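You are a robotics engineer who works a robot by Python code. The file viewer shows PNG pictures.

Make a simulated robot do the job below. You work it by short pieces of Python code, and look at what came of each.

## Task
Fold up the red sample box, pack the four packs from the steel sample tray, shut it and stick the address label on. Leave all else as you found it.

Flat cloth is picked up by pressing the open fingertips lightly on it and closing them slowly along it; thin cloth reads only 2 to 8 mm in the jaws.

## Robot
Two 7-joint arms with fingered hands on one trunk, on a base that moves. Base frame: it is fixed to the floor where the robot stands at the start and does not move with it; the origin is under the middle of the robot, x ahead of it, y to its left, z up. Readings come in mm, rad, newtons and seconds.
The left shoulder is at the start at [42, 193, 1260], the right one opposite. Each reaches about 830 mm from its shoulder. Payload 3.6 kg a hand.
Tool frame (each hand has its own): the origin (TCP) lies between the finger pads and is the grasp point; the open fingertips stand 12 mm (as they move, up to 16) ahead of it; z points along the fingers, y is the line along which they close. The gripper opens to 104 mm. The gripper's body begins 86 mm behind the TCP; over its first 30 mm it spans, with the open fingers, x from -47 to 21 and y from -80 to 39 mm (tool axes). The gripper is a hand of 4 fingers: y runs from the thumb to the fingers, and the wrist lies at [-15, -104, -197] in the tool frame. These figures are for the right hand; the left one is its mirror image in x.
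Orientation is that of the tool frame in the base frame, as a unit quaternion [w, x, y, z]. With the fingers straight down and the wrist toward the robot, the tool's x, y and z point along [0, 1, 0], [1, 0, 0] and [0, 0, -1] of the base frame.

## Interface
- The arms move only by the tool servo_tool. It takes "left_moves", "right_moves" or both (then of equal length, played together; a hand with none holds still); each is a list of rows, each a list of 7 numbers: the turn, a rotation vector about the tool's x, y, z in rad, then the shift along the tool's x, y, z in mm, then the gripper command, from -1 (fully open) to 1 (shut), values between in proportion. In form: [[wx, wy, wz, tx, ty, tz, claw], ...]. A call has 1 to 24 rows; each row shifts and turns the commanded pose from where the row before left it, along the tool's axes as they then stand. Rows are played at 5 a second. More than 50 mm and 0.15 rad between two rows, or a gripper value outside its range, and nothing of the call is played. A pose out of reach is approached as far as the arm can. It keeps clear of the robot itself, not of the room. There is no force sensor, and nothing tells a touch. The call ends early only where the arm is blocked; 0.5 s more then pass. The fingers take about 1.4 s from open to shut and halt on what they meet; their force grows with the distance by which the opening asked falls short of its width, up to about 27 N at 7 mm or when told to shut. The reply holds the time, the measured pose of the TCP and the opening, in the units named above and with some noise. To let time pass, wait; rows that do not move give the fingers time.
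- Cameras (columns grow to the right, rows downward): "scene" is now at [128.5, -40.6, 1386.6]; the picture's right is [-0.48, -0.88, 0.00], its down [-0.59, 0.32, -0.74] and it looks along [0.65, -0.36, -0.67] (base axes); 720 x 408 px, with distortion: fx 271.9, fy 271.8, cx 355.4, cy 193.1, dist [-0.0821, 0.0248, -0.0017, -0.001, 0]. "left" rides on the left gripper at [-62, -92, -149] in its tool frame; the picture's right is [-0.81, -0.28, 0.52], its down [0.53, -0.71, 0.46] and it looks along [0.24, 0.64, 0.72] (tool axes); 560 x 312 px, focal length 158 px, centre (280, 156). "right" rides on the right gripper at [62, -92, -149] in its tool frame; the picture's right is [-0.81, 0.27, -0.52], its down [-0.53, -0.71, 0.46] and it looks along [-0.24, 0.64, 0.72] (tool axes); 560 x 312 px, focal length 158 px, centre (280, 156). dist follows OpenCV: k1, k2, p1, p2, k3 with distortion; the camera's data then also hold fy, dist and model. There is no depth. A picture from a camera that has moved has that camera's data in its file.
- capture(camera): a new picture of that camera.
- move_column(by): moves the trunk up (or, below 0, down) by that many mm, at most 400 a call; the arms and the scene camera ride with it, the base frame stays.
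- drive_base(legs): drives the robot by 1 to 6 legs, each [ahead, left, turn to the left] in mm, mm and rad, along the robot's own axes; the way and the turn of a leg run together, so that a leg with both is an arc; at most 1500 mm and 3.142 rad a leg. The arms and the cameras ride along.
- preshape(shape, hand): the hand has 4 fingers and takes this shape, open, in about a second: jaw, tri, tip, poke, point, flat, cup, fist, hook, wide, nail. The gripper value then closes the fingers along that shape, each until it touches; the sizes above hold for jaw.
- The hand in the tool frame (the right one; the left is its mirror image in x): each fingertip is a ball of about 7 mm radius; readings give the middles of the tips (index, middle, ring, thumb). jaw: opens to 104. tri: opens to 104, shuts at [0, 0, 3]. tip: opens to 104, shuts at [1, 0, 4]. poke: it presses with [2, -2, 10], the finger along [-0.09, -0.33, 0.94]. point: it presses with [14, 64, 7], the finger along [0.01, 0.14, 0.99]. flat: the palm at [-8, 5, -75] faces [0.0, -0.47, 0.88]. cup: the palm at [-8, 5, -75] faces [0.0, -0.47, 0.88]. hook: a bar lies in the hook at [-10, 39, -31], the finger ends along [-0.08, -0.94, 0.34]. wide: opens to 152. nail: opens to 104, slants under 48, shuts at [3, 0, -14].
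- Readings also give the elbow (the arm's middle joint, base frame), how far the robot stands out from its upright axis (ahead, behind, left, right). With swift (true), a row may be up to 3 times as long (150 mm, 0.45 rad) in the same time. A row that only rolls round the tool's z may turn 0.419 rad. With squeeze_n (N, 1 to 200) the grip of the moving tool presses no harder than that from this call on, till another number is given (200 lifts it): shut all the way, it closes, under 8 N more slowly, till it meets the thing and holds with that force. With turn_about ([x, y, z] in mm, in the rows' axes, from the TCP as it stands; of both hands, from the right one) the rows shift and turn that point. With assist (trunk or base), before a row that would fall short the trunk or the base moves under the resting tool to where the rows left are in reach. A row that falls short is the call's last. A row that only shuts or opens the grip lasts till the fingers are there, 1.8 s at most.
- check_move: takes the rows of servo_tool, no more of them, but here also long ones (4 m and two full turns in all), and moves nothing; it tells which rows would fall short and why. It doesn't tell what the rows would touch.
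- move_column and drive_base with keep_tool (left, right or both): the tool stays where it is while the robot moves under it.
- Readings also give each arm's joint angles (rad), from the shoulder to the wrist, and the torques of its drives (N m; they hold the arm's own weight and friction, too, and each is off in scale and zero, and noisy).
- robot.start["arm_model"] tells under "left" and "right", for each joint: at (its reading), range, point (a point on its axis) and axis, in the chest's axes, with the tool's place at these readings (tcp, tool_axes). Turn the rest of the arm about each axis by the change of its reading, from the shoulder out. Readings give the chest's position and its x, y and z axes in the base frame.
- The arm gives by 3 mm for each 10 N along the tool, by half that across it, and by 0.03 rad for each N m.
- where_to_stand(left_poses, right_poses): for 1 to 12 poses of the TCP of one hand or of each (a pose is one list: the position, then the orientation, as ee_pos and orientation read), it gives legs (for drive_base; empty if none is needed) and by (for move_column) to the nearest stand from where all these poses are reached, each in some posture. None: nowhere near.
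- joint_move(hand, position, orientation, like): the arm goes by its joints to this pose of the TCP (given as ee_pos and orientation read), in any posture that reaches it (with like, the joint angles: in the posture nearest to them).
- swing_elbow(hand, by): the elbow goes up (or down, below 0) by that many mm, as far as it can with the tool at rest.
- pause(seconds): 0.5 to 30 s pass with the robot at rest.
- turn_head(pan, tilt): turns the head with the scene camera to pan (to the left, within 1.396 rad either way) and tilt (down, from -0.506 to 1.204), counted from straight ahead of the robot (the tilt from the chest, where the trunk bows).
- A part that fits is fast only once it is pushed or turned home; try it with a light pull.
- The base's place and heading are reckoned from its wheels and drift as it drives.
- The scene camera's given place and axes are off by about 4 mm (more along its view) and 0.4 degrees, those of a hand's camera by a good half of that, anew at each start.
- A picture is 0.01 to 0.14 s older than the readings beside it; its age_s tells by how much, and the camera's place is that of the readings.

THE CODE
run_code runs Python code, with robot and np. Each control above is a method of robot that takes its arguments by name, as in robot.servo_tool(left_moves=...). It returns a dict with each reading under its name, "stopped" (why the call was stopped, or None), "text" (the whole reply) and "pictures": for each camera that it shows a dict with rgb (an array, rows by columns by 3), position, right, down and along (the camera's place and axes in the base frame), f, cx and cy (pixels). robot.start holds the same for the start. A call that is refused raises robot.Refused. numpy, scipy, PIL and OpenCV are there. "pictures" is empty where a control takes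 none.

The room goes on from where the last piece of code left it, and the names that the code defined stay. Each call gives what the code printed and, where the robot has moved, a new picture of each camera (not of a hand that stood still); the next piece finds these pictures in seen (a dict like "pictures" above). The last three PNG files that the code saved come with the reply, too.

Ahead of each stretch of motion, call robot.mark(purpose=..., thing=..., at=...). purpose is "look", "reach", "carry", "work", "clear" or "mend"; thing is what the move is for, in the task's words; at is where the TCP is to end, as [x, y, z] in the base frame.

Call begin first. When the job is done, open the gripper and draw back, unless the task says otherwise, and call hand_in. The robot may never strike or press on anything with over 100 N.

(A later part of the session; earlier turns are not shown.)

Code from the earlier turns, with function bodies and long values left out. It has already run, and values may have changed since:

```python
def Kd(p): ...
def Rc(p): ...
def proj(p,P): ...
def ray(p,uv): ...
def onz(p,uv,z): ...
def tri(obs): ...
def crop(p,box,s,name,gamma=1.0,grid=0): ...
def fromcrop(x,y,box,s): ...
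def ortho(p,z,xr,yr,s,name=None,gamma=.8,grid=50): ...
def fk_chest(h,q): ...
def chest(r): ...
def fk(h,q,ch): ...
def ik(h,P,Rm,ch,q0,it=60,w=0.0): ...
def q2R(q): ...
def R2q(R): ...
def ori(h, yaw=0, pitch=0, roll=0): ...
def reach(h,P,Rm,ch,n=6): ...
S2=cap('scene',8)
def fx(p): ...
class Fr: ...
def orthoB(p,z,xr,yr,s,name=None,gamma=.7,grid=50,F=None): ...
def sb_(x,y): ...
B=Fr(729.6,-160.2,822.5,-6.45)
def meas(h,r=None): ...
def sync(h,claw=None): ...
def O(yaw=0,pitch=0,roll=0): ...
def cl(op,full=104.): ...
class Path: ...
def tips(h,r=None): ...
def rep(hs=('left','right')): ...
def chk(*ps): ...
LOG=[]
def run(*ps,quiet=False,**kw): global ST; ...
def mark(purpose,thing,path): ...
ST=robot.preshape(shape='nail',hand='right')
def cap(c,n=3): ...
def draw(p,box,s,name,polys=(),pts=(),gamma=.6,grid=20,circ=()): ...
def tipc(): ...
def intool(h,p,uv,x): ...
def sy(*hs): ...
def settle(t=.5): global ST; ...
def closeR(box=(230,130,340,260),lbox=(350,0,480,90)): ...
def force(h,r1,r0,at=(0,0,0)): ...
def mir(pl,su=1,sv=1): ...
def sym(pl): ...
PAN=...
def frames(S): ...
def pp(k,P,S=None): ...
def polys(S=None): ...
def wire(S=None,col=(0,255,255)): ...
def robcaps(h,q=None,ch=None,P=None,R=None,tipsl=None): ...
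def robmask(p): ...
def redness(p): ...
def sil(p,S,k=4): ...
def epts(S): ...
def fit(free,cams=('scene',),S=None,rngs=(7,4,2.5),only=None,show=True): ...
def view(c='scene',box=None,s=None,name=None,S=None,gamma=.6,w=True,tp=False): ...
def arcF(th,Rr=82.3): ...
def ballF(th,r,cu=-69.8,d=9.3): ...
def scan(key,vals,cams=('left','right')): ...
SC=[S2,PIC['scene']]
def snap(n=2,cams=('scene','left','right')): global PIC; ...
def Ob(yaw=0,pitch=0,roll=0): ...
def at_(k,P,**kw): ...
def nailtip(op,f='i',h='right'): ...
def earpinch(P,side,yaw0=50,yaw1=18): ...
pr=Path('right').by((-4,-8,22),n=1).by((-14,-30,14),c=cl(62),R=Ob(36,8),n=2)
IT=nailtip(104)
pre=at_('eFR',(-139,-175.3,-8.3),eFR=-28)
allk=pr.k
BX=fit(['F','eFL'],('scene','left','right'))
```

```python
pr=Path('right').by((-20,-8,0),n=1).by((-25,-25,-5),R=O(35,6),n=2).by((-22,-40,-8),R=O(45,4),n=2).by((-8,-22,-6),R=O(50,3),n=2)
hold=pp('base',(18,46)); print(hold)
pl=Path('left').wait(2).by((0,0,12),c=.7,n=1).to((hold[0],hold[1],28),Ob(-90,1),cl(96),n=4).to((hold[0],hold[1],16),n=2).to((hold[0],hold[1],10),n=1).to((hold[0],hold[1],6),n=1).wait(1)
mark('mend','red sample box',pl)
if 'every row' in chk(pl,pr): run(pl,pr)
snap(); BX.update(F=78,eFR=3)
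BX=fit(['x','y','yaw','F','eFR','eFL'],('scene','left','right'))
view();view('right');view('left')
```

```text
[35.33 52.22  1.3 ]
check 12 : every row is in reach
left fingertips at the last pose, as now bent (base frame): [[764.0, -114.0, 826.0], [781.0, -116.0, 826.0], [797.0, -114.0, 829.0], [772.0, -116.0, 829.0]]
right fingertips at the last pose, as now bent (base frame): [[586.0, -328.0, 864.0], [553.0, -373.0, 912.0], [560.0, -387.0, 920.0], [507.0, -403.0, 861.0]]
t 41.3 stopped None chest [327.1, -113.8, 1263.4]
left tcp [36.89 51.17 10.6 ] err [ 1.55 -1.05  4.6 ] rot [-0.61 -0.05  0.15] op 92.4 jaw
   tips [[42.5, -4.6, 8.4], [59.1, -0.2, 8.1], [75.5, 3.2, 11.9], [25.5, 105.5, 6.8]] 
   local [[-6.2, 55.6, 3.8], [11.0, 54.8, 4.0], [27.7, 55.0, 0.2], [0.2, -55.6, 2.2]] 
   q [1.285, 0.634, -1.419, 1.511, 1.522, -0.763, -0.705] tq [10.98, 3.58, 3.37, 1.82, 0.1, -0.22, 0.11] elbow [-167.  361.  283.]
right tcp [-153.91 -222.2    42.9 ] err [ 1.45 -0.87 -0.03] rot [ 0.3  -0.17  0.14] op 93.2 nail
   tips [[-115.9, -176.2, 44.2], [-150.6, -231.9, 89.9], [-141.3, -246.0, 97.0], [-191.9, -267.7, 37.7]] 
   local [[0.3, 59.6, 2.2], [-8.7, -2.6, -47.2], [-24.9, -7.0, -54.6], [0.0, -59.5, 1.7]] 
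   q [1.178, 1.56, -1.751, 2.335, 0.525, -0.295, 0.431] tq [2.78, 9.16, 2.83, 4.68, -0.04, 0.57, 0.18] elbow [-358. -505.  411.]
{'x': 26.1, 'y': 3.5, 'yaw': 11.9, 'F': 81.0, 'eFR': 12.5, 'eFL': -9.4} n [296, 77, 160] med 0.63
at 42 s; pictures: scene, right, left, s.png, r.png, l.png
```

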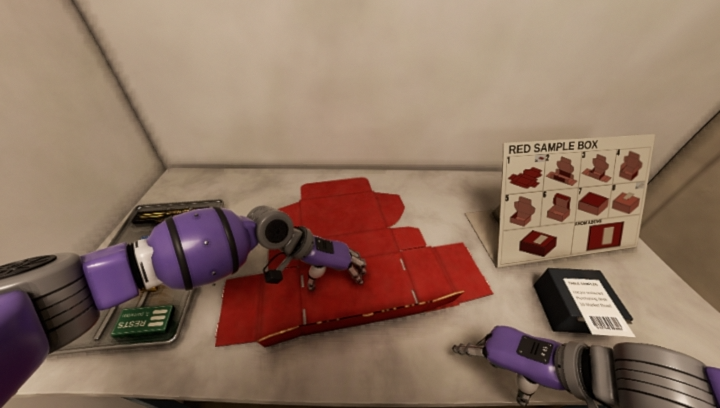

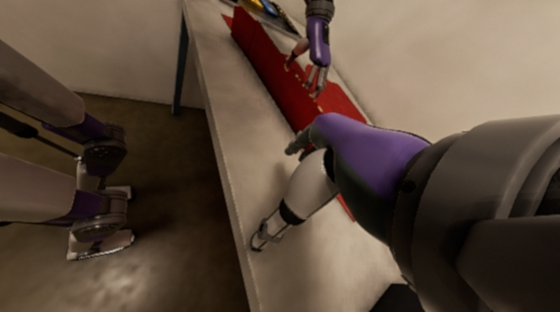

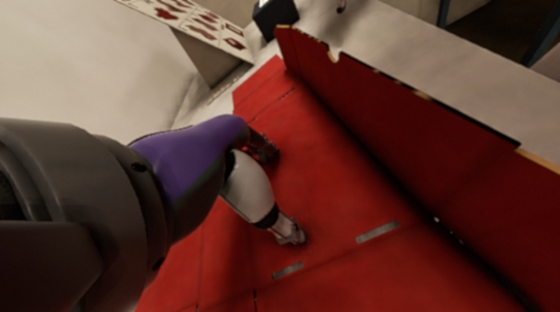

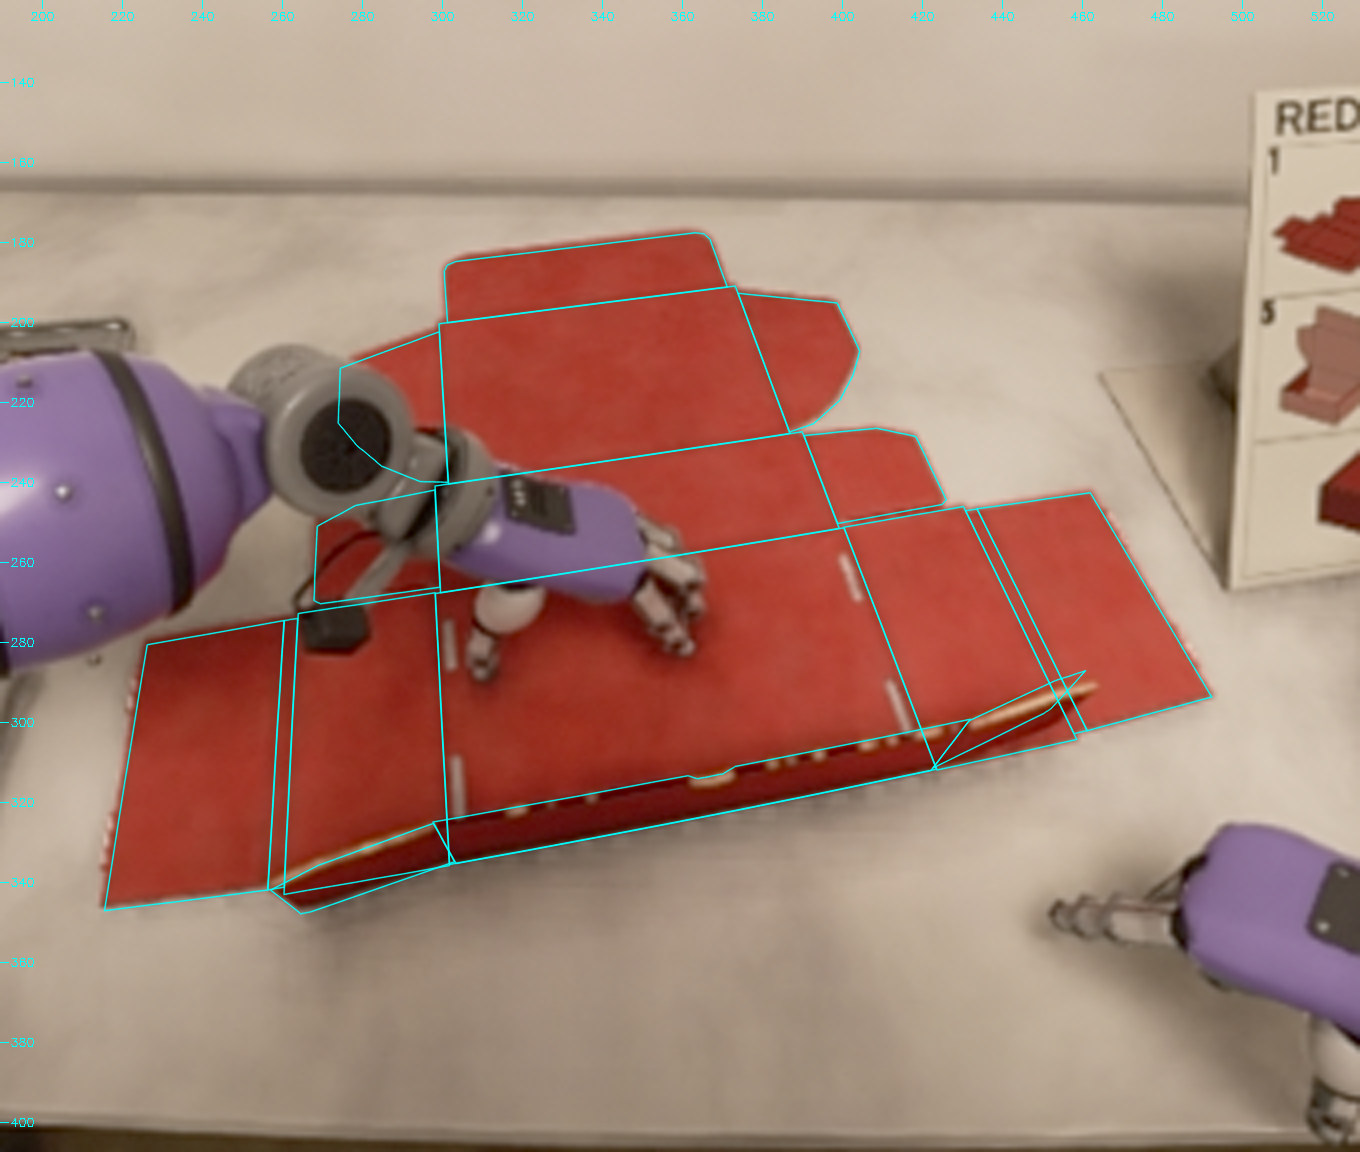

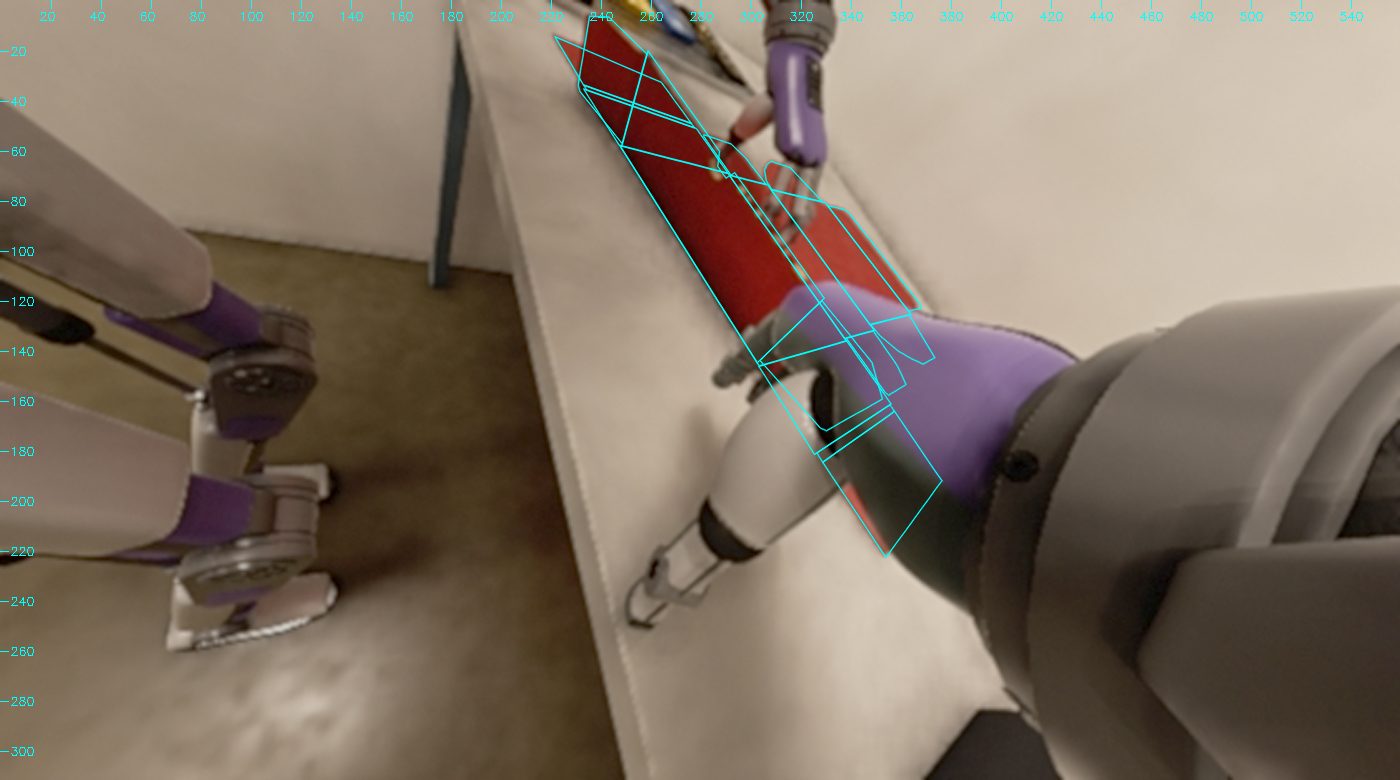

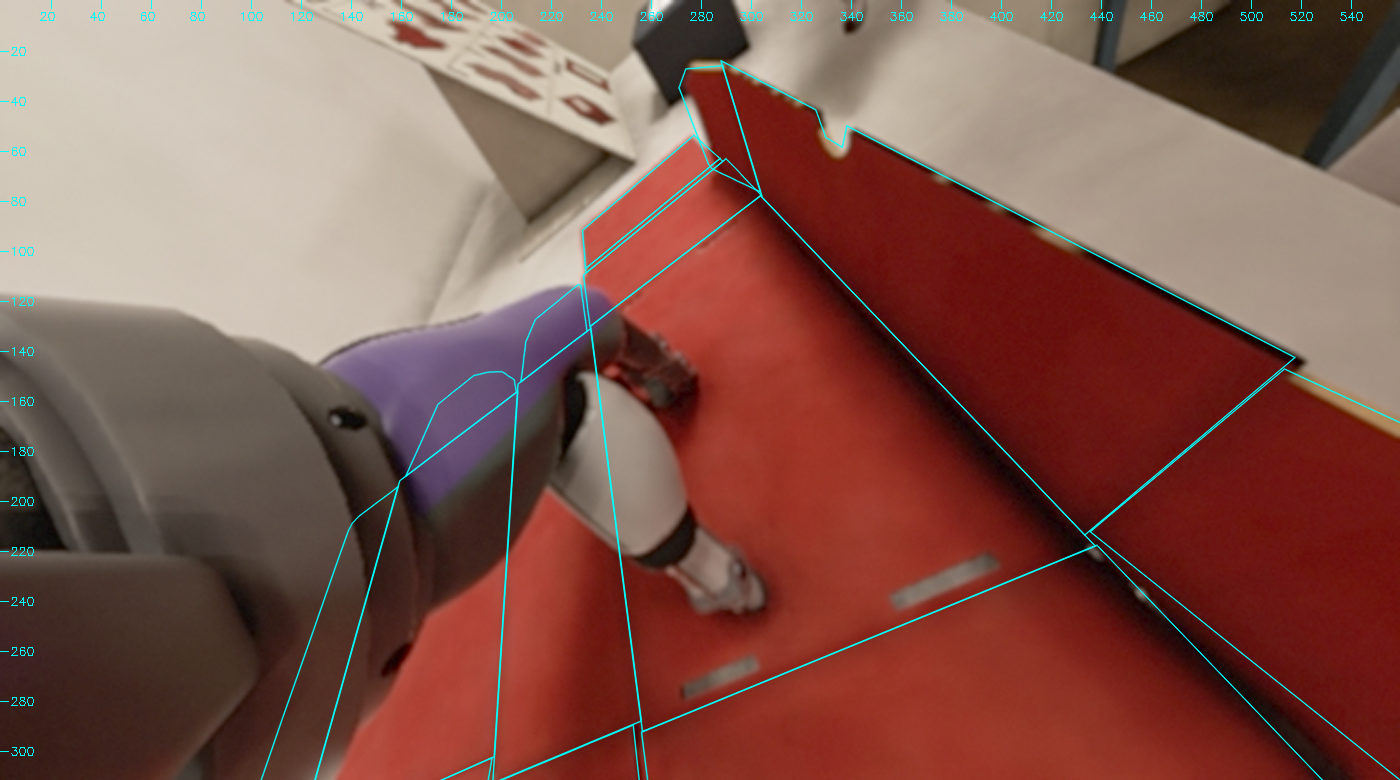

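```python
BX['eFR']=8
NB=dict(BX); NB.update(x=-15,y=0,yaw=-0.5)
def dragto(P,S0,S1,n):
    R0,t0=frames(S0)['base']; R1,t1=frames(S1)['base']
    return P.to(R1@R0.T@(P.p-t0)+t1,R1@R0.T@P.R,n=n,ease=True)
pl=dragto(Path('left'),BX,NB,6)
S_=dict(NB);S_['eFR']=-12
pre=pp('eFR',(-81-30,-125.3-60,-8.3),S_); print(pre)
pr=Path('right').to(pre,O(50,3),n=4,at=IT,ease=True)
mark('mend','red sample box',pl)
if 'every row' in chk(pl,pr): run(pl,pr)
snap(); BX=fit(['x','y','yaw','F'],('scene','left','right'),S=NB)
view();view('right');view('left')
```

```text
[-122.62 -181.33   27.71]
check 6 : every row is in reach
left fingertips at the last pose, as now bent (base frame): [[726.0, -169.0, 826.0], [742.0, -172.0, 826.0], [759.0, -173.0, 830.0], [745.0, -61.0, 826.0]]
right fingertips at the last pose, as now bent (base frame): [[589.0, -326.0, 850.0], [548.0, -377.0, 896.0], [556.0, -392.0, 904.0], [503.0, -408.0, 844.0]]
t 43.7 stopped None chest [327.7, -113.7, 1264.9]
left tcp [ 5.95 45.26 10.9 ] err [ 1.51 -0.33  4.9 ] rot [-0.13 -0.29  0.25] op 90.1 jaw
   tips [[-0.4, -10.4, 8.2], [16.8, -9.7, 8.0], [33.5, -9.8, 11.9], [5.0, 98.0, 8.5]] 
   local [[-6.2, 55.6, 3.8], [11.0, 54.8, 4.0], [27.7, 55.0, 0.2], [-1.1, -52.8, 1.4]] 
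   q [1.288, 0.63, -1.443, 1.543, 1.611, -0.841, -0.911] tq [11.18, 1.38, 2.64, 2.4, 0.71, -0.45, 0.2] elbow [-167.  357.  288.]
right tcp [-158.11 -225.99   28.9 ] err [0.69 0.48 2.02] rot [ 0.19 -0.14 -0.11] op 93.2 nail
   tips [[-119.9, -180.2, 30.1], [-154.8, -235.6, 75.9], [-145.5, -249.7, 83.0], [-196.3, -271.3, 23.8]] 
   local [[0.3, 59.6, 2.2], [-8.7, -2.6, -47.2], [-24.9, -7.0, -54.6], [0.0, -59.5, 1.7]] 
   q [1.138, 1.536, -1.766, 2.29, 0.384, -0.26, 0.543] tq [2.02, 8.59, 2.62, 4.16, -0.1, 0.63, 0.18] elbow [-352. -502.  407.]
{'x': -2.0, 'y': -3.3, 'yaw': 3.3, 'F': 85.0} n [49, 17, 60] med 1.09
at 44 s; pictures: scene, right, left, s.png, r.png, l.png
```

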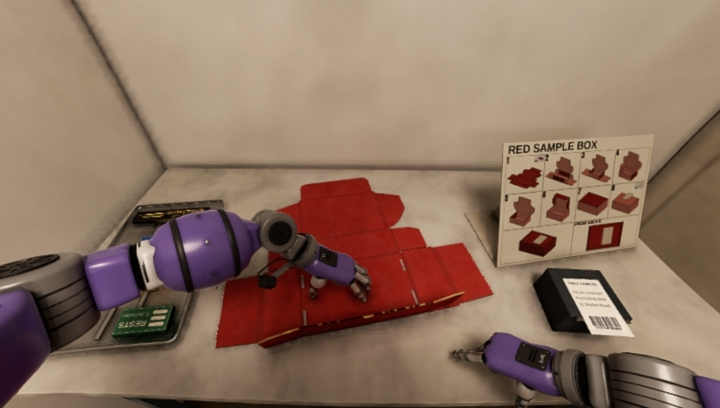

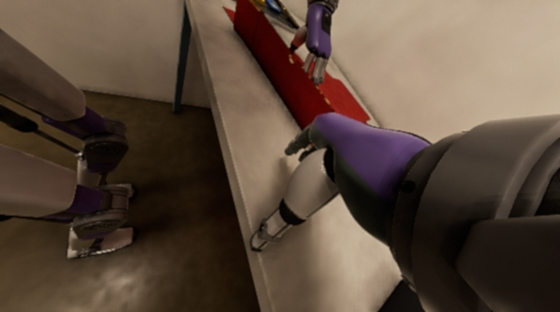

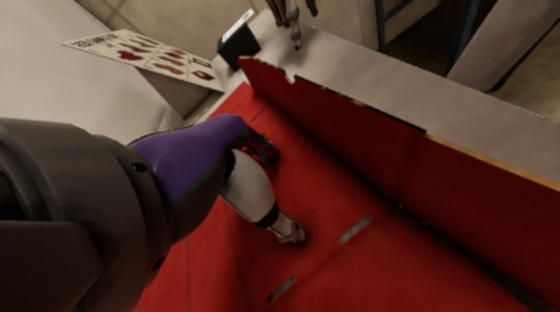

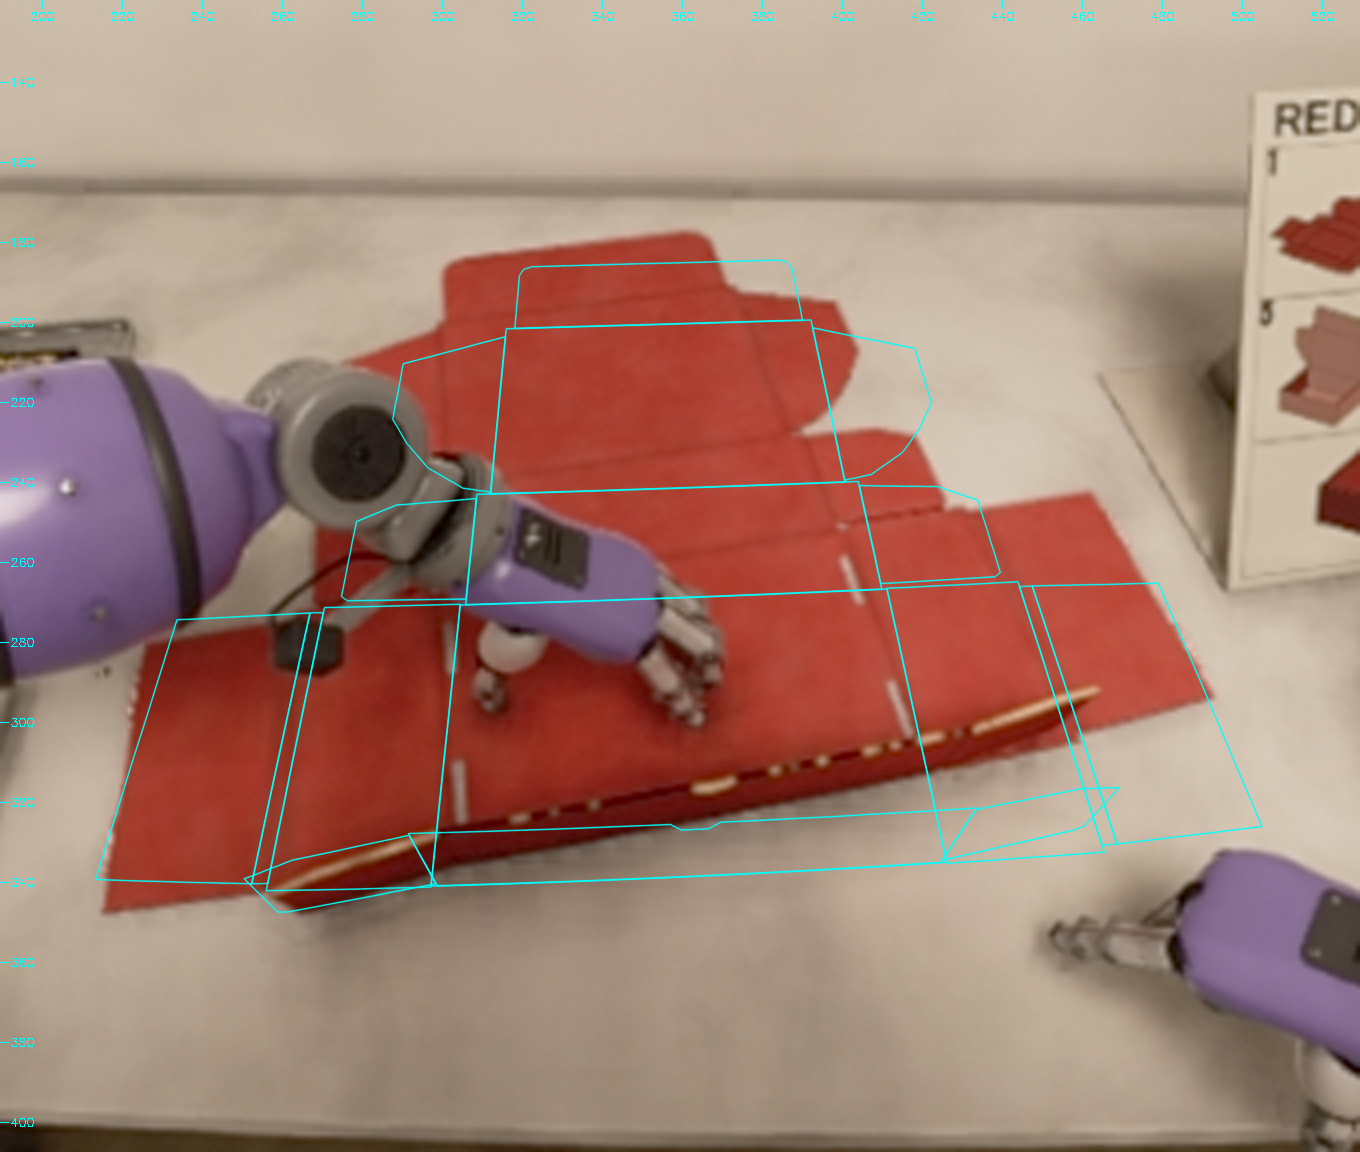

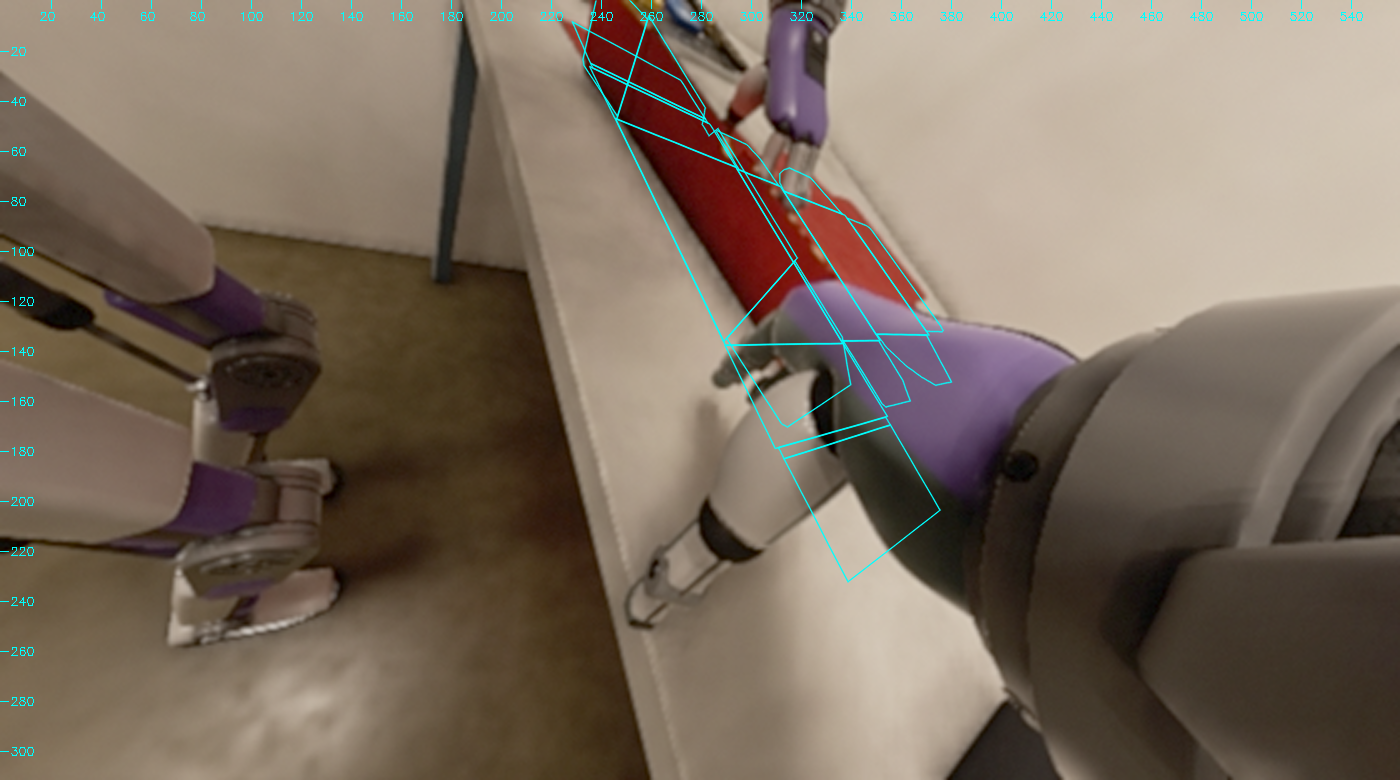

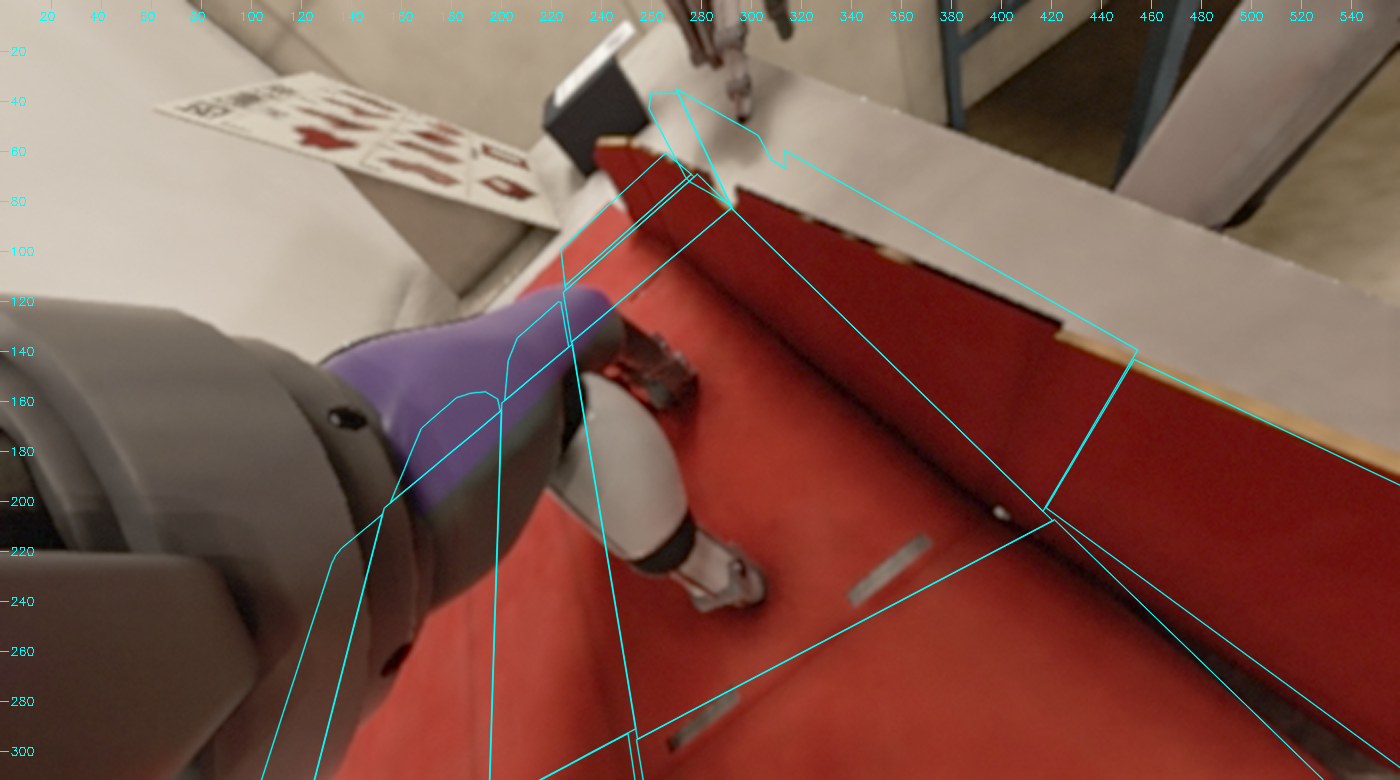

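```python
BX.update(x=25.5,y=3.2,yaw=11.9,F=78)
pl=Path('left').to((0,38,18),n=1).to((-25,20,21),O(-88,1),n=2).to((-88,15,21),O(-87,1),n=5).wait(1).to((-40,28,22),O(-89,1),n=2).to((3,46,17),O(-90,1),n=2)
mark('mend','red sample box',pl)
if 'every row' in chk(pl): run(pl)
snap(); BX=fit(['x','y','yaw'],('scene',),S=NB,rngs=(16,10,6,3)); BX=fit(['x','y','yaw','F'],('scene','left','right'))
view();view('right');view('left')
```

```text
check 13 : every row is in reach
left fingertips at the last pose, as now bent (base frame): [[725.0, -169.0, 837.0], [742.0, -170.0, 837.0], [759.0, -173.0, 841.0], [742.0, -61.0, 836.0]]
t 47.6 stopped None chest [327.9, -113.6, 1266.0]
left tcp [ 5.42 45.5  15.8 ] err [ 2.42 -0.5  -1.2 ] rot [-0.16  0.28  0.25] op 96.4 jaw
   tips [[-0.5, -10.2, 13.2], [16.8, -10.9, 13.1], [33.4, -9.4, 16.6], [5.4, 101.9, 11.3]] 
   local [[-6.2, 55.6, 3.8], [11.1, 56.4, 3.8], [27.7, 55.0, 0.2], [0.2, -56.5, 3.4]] 
   q [1.295, 0.635, -1.442, 1.552, 1.616, -0.852, -0.892] tq [15.8, 1.79, 5.32, 3.27, 0.4, 0.41, 0.08] elbow [-166.  359.  289.]
{'x': -15.8, 'y': -1.8, 'yaw': 9.7} n [289] med 0.55
{'x': -16.2, 'y': -1.8, 'yaw': 9.8, 'F': 74.5} n [302, 72, 163] med 0.46
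at 48 s; pictures: scene, left, s.png, r.png, l.png
```

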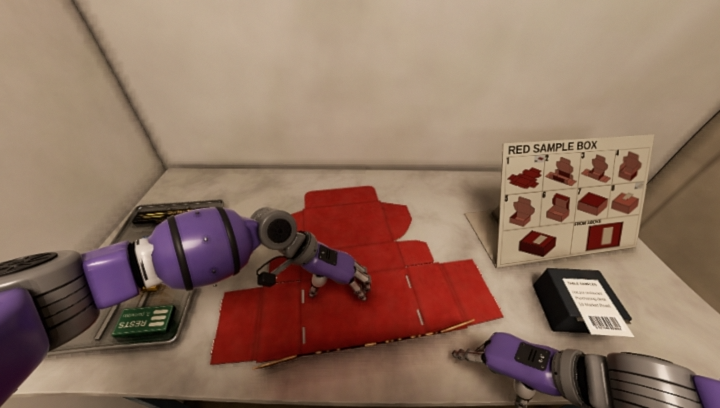

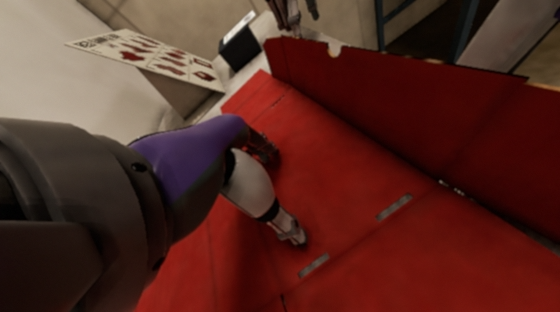

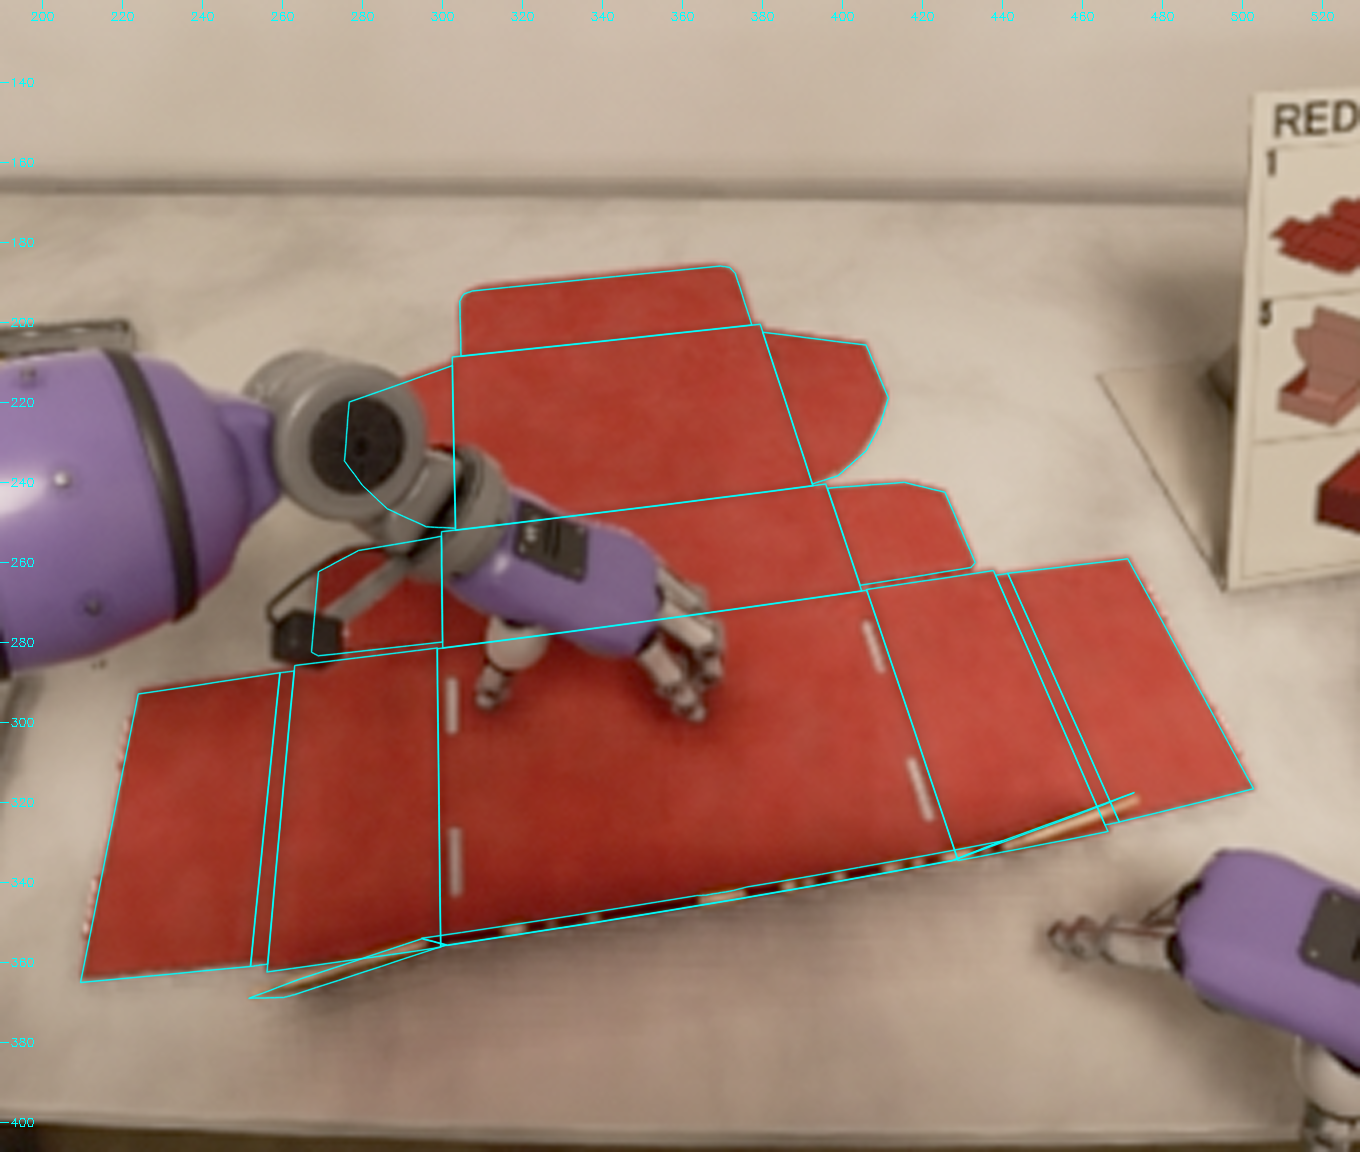

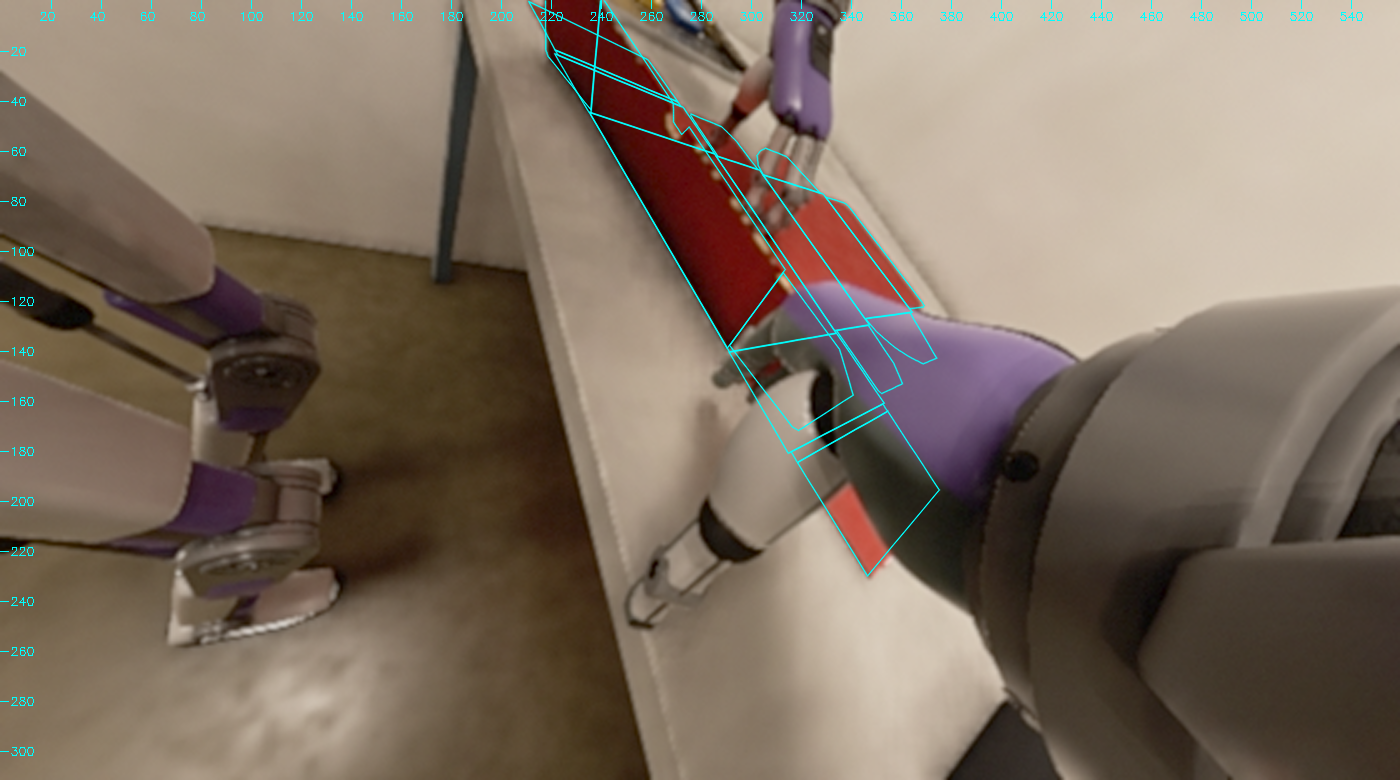

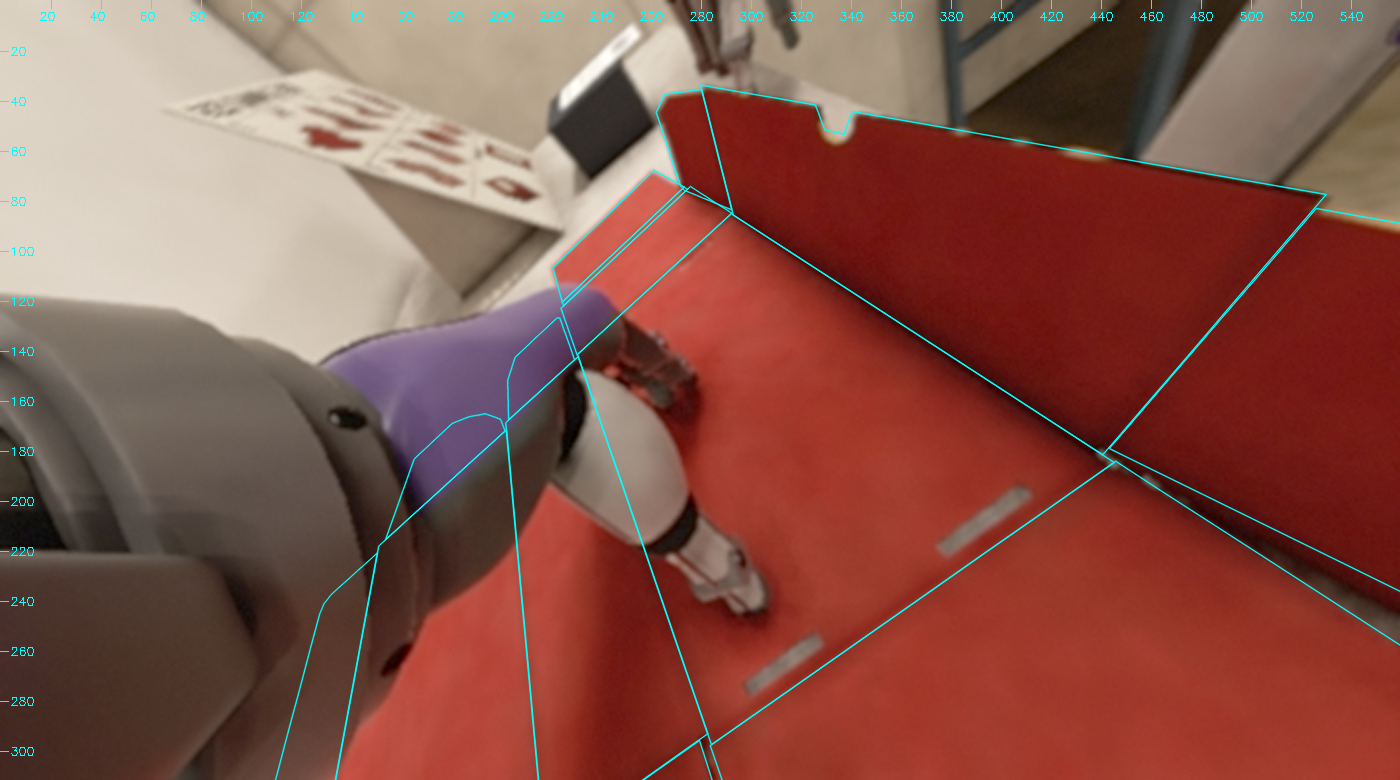

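```python
pl=Path('left').to((3,46,9),n=1).to((3,46,2),n=2)
pr=Path('right').to(at_('eFR',(-81-30,-125.3-62,-8.3),eFR=-8),Ob(45,3),n=3,at=IT)
for a,r_,F_,y in ((8,30,76,45),(24,30,80,45),(40,31,83,45),(56,35,84,43),(72,42,83,40),(86,50,80,36)):
    pr.to(at_('eFR',(-81-r_,-125.3-60,-8.3),eFR=a,F=F_),Ob(y,3),n=1,at=IT)
mark('work','right front ear of the red sample box',pr)
if 'every row' in chk(pl,pr): run(pl,pr)
snap(); BX['eFR']=75; BX=fit(['x','y','yaw','F'],('scene','left','right'),only=[k for k in PAN if k!='eFR'])
view();view('right');view('left')
```

```text
check 9 : every row is in reach
left fingertips at the last pose, as now bent (base frame): [[725.0, -169.0, 822.0], [742.0, -172.0, 822.0], [759.0, -173.0, 826.0], [744.0, -59.0, 821.0]]
right fingertips at the last pose, as now bent (base frame): [[692.0, -299.0, 884.0], [648.0, -347.0, 929.0], [654.0, -362.0, 937.0], [600.0, -374.0, 877.0]]
t 50.9 stopped None chest [325.2, -113.6, 1265.9]
left tcp [ 4.9  43.93 10.1 ] err [ 1.9  -2.07  8.1 ] rot [-1.06 -0.12 -0.2 ] op 96.9 jaw
   tips [[-1.5, -11.8, 8.3], [15.9, -11.5, 8.2], [32.4, -11.1, 11.9], [5.3, 100.3, 4.7]] 
   local [[-6.2, 55.6, 3.8], [11.2, 55.3, 3.9], [27.7, 55.0, 0.2], [0.2, -56.5, 3.4]] 
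   q [1.274, 0.628, -1.431, 1.532, 1.627, -0.84, -0.934] tq [7.66, 2.96, 1.5, 0.46, -0.76, -0.07, 0.02] elbow [-170.  356.  286.]
right tcp [ -62.99 -185.25   60.4 ] err [ 0.04 -0.04  0.39] rot [-0.1  -0.42 -0.32] op 96.5 nail
   tips [[-21.4, -142.5, 61.6], [-60.7, -194.9, 107.4], [-52.5, -209.6, 114.7], [-104.6, -227.5, 55.4]] 
   local [[0.3, 59.6, 2.2], [-8.7, -2.6, -47.2], [-24.9, -7.0, -54.6], [0.0, -59.5, 1.7]] 
   q [1.26, 1.318, -1.588, 2.206, 0.745, -0.51, 0.429] tq [4.68, 6.89, 3.73, 4.14, -0.1, 0.84, 0.17] elbow [-291. -485.  373.]
{'x': -16.3, 'y': -2.4, 'yaw': 9.7, 'F': 78.4} n [257, 41, 182] med 0.51
at 52 s; pictures: scene, right, left, s.png, r.png, l.png
```

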